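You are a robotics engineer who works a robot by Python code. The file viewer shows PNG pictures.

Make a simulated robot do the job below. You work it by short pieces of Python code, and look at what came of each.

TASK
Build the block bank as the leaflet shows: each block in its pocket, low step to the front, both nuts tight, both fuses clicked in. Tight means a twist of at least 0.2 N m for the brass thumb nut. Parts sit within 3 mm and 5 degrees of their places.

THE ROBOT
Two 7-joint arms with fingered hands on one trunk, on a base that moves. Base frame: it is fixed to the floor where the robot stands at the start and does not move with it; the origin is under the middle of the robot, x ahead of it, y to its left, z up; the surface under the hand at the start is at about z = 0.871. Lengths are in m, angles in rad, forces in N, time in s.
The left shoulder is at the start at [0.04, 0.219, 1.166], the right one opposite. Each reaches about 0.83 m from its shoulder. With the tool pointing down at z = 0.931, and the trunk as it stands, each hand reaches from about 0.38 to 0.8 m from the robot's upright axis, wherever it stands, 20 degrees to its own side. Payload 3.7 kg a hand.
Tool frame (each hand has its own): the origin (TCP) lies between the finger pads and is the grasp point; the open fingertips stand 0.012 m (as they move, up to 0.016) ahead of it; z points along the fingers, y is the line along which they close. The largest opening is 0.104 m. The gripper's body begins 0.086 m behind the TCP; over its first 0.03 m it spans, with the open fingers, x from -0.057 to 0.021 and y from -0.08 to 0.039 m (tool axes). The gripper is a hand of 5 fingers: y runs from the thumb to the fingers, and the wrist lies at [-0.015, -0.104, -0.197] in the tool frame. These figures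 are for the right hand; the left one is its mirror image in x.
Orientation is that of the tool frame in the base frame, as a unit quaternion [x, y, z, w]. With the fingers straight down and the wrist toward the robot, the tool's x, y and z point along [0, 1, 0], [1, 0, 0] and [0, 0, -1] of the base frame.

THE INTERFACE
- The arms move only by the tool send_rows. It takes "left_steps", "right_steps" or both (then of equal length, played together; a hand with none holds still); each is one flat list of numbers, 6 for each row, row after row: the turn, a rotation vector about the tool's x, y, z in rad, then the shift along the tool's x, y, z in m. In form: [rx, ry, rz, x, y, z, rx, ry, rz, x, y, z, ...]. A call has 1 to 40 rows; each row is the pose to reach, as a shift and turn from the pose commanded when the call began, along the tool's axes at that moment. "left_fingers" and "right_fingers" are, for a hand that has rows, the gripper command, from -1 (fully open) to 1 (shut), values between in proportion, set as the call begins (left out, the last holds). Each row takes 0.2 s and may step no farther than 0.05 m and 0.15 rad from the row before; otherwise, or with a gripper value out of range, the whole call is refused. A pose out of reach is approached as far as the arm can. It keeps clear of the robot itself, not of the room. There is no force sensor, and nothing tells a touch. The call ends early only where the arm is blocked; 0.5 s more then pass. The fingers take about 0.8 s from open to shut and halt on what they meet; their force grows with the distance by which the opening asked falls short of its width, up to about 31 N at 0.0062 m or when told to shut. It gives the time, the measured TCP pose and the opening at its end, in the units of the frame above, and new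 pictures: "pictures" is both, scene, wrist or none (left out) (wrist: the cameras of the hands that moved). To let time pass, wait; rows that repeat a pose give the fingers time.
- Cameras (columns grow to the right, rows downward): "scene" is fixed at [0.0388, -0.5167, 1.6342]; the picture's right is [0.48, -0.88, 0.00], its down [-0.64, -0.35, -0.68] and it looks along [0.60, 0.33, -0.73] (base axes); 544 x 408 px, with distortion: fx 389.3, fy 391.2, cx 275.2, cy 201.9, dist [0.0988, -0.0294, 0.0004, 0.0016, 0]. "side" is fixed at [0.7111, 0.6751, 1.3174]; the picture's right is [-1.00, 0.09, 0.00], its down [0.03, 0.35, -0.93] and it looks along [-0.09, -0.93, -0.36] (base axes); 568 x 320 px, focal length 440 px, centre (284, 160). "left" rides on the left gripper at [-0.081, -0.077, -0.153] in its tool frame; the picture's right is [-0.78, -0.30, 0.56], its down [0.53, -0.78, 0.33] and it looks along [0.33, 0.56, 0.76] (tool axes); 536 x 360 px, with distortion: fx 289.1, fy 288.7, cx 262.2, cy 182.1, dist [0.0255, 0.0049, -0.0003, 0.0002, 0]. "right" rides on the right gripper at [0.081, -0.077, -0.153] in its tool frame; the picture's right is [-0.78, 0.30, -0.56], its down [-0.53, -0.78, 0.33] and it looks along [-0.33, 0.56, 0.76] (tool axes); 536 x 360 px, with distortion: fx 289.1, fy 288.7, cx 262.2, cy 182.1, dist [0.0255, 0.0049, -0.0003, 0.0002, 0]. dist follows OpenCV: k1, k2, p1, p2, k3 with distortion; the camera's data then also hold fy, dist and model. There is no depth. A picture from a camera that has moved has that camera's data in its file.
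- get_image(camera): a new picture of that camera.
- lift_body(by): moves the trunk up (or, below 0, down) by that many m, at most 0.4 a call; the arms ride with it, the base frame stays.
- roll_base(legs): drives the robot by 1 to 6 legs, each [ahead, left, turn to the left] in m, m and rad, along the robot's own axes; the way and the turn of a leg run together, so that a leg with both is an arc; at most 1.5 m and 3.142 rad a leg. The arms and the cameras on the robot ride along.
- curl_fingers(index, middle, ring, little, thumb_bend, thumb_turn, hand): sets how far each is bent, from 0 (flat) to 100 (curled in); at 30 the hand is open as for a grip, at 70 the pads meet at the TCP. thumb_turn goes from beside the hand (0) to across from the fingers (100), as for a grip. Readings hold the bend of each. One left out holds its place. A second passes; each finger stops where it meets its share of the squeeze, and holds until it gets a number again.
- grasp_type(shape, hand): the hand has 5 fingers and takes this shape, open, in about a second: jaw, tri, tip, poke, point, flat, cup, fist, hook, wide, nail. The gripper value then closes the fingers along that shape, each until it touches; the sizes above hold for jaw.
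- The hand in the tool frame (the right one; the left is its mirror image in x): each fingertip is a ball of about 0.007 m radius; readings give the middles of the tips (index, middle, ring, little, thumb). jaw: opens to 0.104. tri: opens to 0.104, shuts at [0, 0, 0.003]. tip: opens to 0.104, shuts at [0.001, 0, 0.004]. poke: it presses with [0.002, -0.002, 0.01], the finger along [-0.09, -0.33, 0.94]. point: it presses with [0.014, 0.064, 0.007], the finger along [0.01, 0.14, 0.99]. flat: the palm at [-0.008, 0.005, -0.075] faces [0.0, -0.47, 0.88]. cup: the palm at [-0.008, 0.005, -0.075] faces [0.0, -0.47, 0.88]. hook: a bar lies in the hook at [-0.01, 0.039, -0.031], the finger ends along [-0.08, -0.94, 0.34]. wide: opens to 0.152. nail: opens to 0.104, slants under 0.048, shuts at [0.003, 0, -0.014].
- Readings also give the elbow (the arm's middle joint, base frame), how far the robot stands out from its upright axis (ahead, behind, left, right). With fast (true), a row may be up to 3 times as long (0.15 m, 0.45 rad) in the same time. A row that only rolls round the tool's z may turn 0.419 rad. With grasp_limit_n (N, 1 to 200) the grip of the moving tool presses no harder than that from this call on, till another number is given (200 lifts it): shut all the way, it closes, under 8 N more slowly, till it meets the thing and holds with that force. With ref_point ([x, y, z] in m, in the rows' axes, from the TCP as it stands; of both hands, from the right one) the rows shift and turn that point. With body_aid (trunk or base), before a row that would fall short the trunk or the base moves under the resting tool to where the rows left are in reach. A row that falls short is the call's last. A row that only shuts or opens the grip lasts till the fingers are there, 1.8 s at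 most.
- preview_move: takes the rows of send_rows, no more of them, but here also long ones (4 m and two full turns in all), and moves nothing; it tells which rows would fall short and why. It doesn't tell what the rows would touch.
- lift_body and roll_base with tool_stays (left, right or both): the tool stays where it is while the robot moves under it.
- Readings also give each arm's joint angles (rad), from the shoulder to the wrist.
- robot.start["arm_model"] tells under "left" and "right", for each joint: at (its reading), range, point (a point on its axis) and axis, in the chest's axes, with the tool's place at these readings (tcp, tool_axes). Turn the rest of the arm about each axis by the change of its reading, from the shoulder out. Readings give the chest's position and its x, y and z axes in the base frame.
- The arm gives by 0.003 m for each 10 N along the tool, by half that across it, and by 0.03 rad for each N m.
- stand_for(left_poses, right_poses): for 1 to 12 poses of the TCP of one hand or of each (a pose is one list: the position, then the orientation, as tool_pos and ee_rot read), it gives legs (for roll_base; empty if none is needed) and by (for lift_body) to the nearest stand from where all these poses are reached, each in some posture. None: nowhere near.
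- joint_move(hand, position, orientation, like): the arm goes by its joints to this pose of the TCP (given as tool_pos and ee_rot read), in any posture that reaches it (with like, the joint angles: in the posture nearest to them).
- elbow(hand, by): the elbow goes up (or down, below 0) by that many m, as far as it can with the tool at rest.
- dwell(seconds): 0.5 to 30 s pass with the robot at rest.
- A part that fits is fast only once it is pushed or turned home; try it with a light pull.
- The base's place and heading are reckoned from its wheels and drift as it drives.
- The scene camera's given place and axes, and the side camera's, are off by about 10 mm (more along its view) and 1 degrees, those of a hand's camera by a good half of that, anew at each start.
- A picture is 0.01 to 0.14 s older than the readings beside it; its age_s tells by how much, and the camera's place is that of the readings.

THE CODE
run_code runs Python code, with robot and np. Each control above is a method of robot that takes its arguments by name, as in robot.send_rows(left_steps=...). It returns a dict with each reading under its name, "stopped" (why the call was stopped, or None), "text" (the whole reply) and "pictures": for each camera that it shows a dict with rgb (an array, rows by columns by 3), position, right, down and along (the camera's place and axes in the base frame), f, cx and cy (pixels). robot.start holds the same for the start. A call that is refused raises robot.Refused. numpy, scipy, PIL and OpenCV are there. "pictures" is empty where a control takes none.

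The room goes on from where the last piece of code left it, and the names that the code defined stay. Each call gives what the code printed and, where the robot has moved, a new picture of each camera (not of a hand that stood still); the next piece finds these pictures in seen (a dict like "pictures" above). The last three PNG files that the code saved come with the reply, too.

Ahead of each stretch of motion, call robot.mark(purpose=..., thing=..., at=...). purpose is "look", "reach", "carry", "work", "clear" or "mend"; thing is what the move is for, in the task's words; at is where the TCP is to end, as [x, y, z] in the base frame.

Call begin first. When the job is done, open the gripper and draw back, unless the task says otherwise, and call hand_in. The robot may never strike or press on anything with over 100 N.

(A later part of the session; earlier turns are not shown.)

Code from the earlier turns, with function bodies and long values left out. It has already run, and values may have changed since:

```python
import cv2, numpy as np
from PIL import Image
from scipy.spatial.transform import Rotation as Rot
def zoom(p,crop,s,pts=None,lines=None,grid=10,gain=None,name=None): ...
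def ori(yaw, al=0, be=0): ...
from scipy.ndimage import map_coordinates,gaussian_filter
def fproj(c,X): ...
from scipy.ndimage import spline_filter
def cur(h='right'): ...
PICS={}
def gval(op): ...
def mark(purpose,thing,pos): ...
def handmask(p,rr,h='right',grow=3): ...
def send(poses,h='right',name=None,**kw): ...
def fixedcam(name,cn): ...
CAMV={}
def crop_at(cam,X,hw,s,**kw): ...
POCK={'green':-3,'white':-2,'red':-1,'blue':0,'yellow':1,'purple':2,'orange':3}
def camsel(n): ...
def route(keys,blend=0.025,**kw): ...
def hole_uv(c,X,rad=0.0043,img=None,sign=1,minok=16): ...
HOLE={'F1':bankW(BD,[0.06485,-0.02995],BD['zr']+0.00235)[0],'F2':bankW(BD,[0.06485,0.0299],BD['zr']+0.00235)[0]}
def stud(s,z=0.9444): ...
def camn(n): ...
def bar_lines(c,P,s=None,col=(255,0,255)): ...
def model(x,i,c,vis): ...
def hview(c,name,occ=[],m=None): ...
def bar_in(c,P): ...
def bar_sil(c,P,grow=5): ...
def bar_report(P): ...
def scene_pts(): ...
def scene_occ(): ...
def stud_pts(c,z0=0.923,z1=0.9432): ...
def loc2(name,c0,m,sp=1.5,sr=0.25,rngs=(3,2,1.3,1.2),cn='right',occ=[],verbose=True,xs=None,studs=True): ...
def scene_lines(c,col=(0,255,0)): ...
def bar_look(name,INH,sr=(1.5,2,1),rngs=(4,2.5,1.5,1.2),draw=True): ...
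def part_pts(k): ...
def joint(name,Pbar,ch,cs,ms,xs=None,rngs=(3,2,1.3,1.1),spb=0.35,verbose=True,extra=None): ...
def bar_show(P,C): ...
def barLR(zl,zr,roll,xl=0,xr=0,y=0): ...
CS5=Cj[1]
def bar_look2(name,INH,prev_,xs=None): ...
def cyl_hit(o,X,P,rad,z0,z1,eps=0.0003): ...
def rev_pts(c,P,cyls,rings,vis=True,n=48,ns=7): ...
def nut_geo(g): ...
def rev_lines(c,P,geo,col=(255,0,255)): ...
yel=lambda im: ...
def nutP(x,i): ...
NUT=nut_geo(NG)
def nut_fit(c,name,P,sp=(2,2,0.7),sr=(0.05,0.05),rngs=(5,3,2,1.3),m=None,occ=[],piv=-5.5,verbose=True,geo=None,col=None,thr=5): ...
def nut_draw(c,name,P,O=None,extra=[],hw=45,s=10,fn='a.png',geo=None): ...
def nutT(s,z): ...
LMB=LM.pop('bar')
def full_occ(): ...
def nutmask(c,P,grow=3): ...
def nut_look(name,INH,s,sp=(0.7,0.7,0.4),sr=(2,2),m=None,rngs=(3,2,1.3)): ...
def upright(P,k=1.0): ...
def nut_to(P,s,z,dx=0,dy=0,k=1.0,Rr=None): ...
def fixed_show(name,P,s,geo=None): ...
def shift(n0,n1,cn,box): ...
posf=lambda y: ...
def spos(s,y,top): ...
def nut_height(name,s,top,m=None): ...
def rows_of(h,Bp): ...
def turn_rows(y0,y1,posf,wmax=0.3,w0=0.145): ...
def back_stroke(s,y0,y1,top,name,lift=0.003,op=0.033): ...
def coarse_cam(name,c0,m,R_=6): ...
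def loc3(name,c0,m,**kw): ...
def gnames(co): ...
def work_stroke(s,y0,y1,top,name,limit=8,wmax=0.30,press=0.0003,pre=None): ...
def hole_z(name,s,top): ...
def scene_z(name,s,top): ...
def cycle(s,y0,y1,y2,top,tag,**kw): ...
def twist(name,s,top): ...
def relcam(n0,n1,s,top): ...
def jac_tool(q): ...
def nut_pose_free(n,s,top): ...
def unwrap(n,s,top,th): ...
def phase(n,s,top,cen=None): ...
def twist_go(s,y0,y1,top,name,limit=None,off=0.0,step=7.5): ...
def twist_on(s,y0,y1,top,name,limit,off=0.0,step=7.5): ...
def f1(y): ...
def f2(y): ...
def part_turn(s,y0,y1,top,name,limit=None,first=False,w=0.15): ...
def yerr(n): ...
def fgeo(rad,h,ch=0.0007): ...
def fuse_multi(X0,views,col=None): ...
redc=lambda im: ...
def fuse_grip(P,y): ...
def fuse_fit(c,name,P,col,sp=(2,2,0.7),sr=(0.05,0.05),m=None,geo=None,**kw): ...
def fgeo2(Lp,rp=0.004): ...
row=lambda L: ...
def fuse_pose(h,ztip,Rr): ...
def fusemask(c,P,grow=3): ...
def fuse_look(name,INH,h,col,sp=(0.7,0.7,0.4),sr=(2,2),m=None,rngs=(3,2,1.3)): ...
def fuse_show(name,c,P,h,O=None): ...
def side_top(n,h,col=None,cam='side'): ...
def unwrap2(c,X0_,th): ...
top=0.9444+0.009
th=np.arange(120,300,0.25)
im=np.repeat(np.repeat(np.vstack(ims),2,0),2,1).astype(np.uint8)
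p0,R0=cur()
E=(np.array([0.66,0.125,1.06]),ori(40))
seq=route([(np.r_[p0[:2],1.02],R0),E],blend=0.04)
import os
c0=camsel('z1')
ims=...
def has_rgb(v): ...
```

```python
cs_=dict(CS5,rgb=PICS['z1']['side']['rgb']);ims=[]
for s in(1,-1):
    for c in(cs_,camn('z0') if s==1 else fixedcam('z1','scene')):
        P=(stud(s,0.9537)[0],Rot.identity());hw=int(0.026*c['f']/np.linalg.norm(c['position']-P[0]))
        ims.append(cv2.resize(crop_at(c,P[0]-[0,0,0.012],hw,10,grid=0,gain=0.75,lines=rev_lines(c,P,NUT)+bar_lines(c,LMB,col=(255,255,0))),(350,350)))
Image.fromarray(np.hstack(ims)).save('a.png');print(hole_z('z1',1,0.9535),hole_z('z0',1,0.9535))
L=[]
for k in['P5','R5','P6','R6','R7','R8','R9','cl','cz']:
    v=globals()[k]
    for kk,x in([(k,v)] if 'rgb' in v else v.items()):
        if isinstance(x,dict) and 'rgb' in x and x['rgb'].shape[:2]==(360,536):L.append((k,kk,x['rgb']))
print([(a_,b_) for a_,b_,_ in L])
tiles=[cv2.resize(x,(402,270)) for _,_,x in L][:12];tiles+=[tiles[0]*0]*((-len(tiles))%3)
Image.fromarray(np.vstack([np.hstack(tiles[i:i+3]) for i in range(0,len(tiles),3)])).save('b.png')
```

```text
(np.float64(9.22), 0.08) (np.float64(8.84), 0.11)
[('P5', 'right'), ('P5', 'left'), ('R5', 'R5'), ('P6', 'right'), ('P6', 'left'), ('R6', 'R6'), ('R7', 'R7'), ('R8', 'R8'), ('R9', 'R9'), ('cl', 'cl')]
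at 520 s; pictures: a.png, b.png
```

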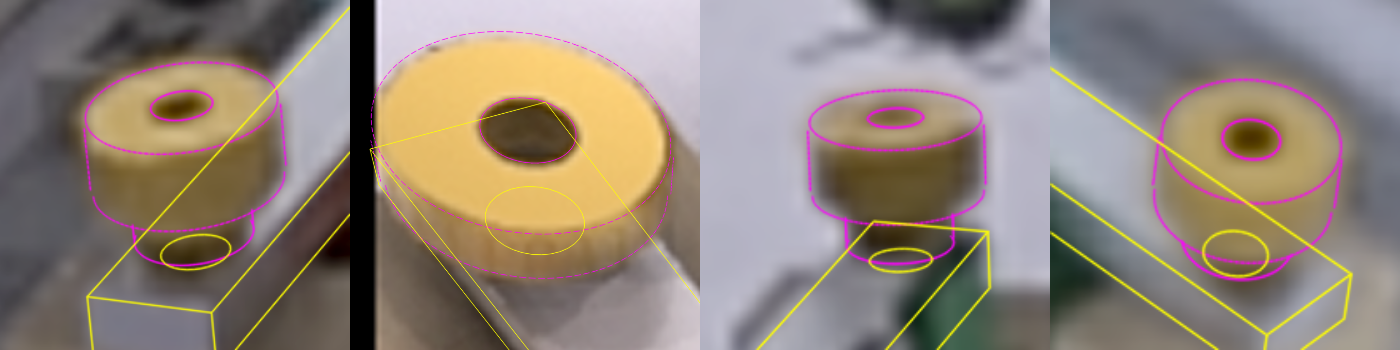

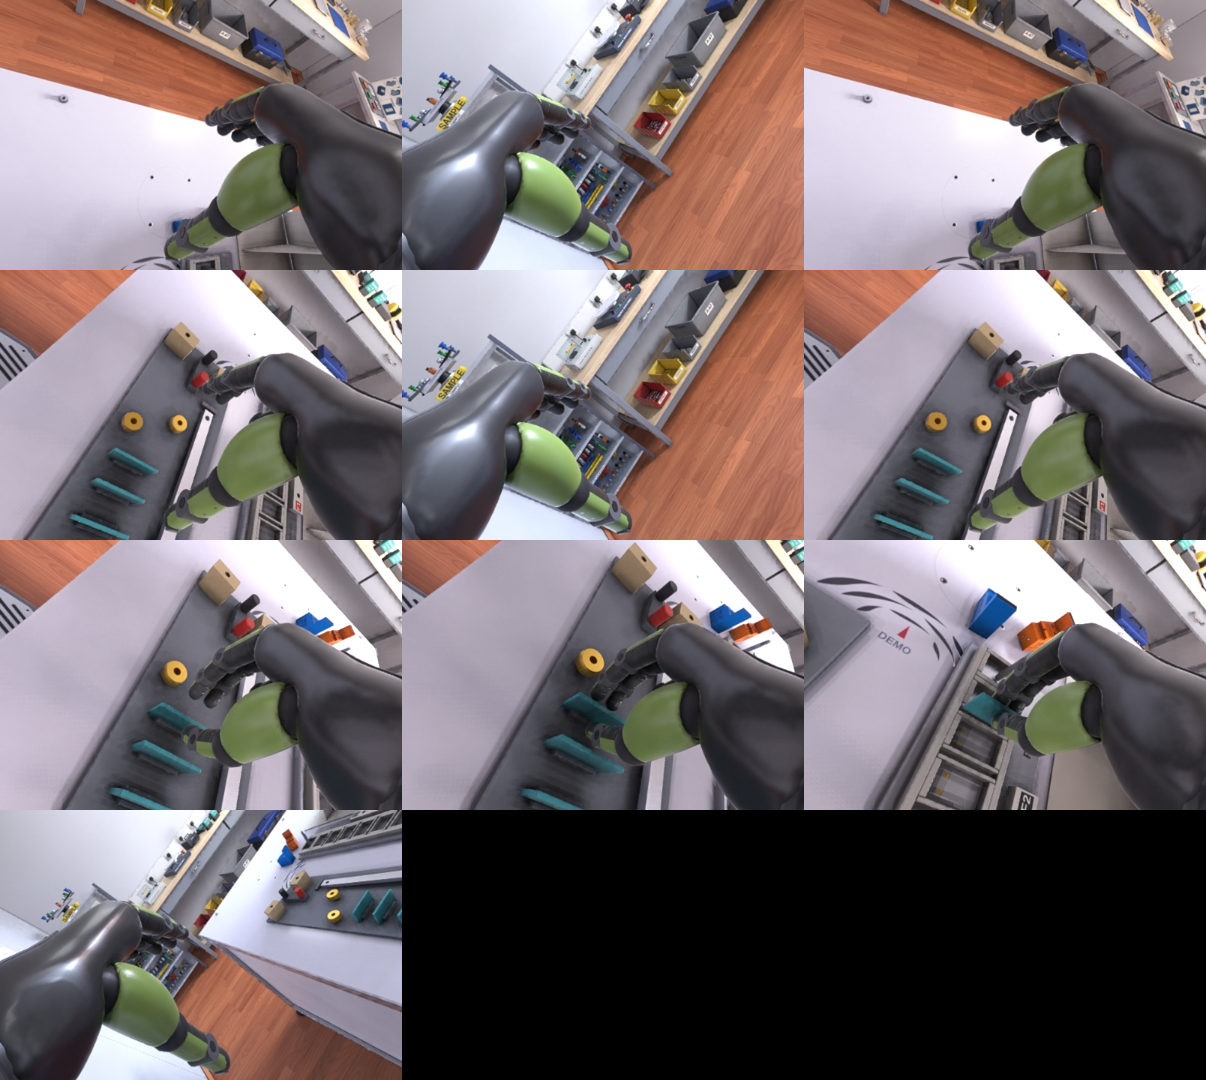

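```python
found=[];seen_ids=set()
def walk(v,path,d=0):
    if d>4 or id(v) in seen_ids:return
    if isinstance(v,dict):
        seen_ids.add(id(v))
        if isinstance(v.get('rgb'),np.ndarray):
            if v['rgb'].shape[:2]==(360,536) and id(v['rgb']) not in seen_ids:seen_ids.add(id(v['rgb']));found.append((path,v))
            return
        for k,x in v.items():walk(x,path+[k],d+1)
    elif isinstance(v,(list,tuple)) and len(v)<60:
        for i,x in enumerate(v):walk(x,path+[i],d+1)
seen_ids.add(id(PICS))
for n_ in PICS:
    for x in PICS[n_].values():
        if isinstance(x,dict) and 'rgb' in x:seen_ids.add(id(x['rgb']))
for k,v in list(globals().items()):
    if not k.startswith('_') and k not in('found','seen_ids'):walk(v,[k])
print([p for p,_ in found])
tiles=[cv2.resize(v['rgb'],(268,180)) for _,v in found][:30];tiles+=[tiles[0]*0]*((-len(tiles))%5)
Image.fromarray(np.vstack([np.hstack(tiles[i:i+5]) for i in range(0,len(tiles),5)])).save('b.png');print(POCK)
```

```text
[['seen', 'right'], ['seen', 'left'], ['R'], ['cams0', 'L'], ['VIEW', 'R4', 0], ['VIEW', 'L4', 0], ['VIEW', 'R5', 0], ['VIEW', 'R6', 0], ['P5', 'left'], ['P6', 'left']]
{'green': -3, 'white': -2, 'red': -1, 'blue': 0, 'yellow': 1, 'purple': 2, 'orange': 3}
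at 520 s; pictures: b.png
```

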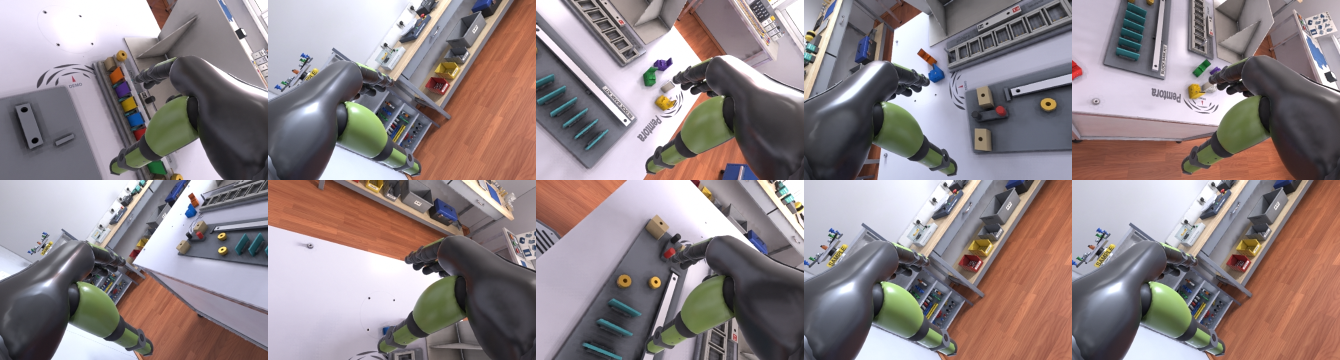

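Request:
hand_in()

```text
Handed in.
```

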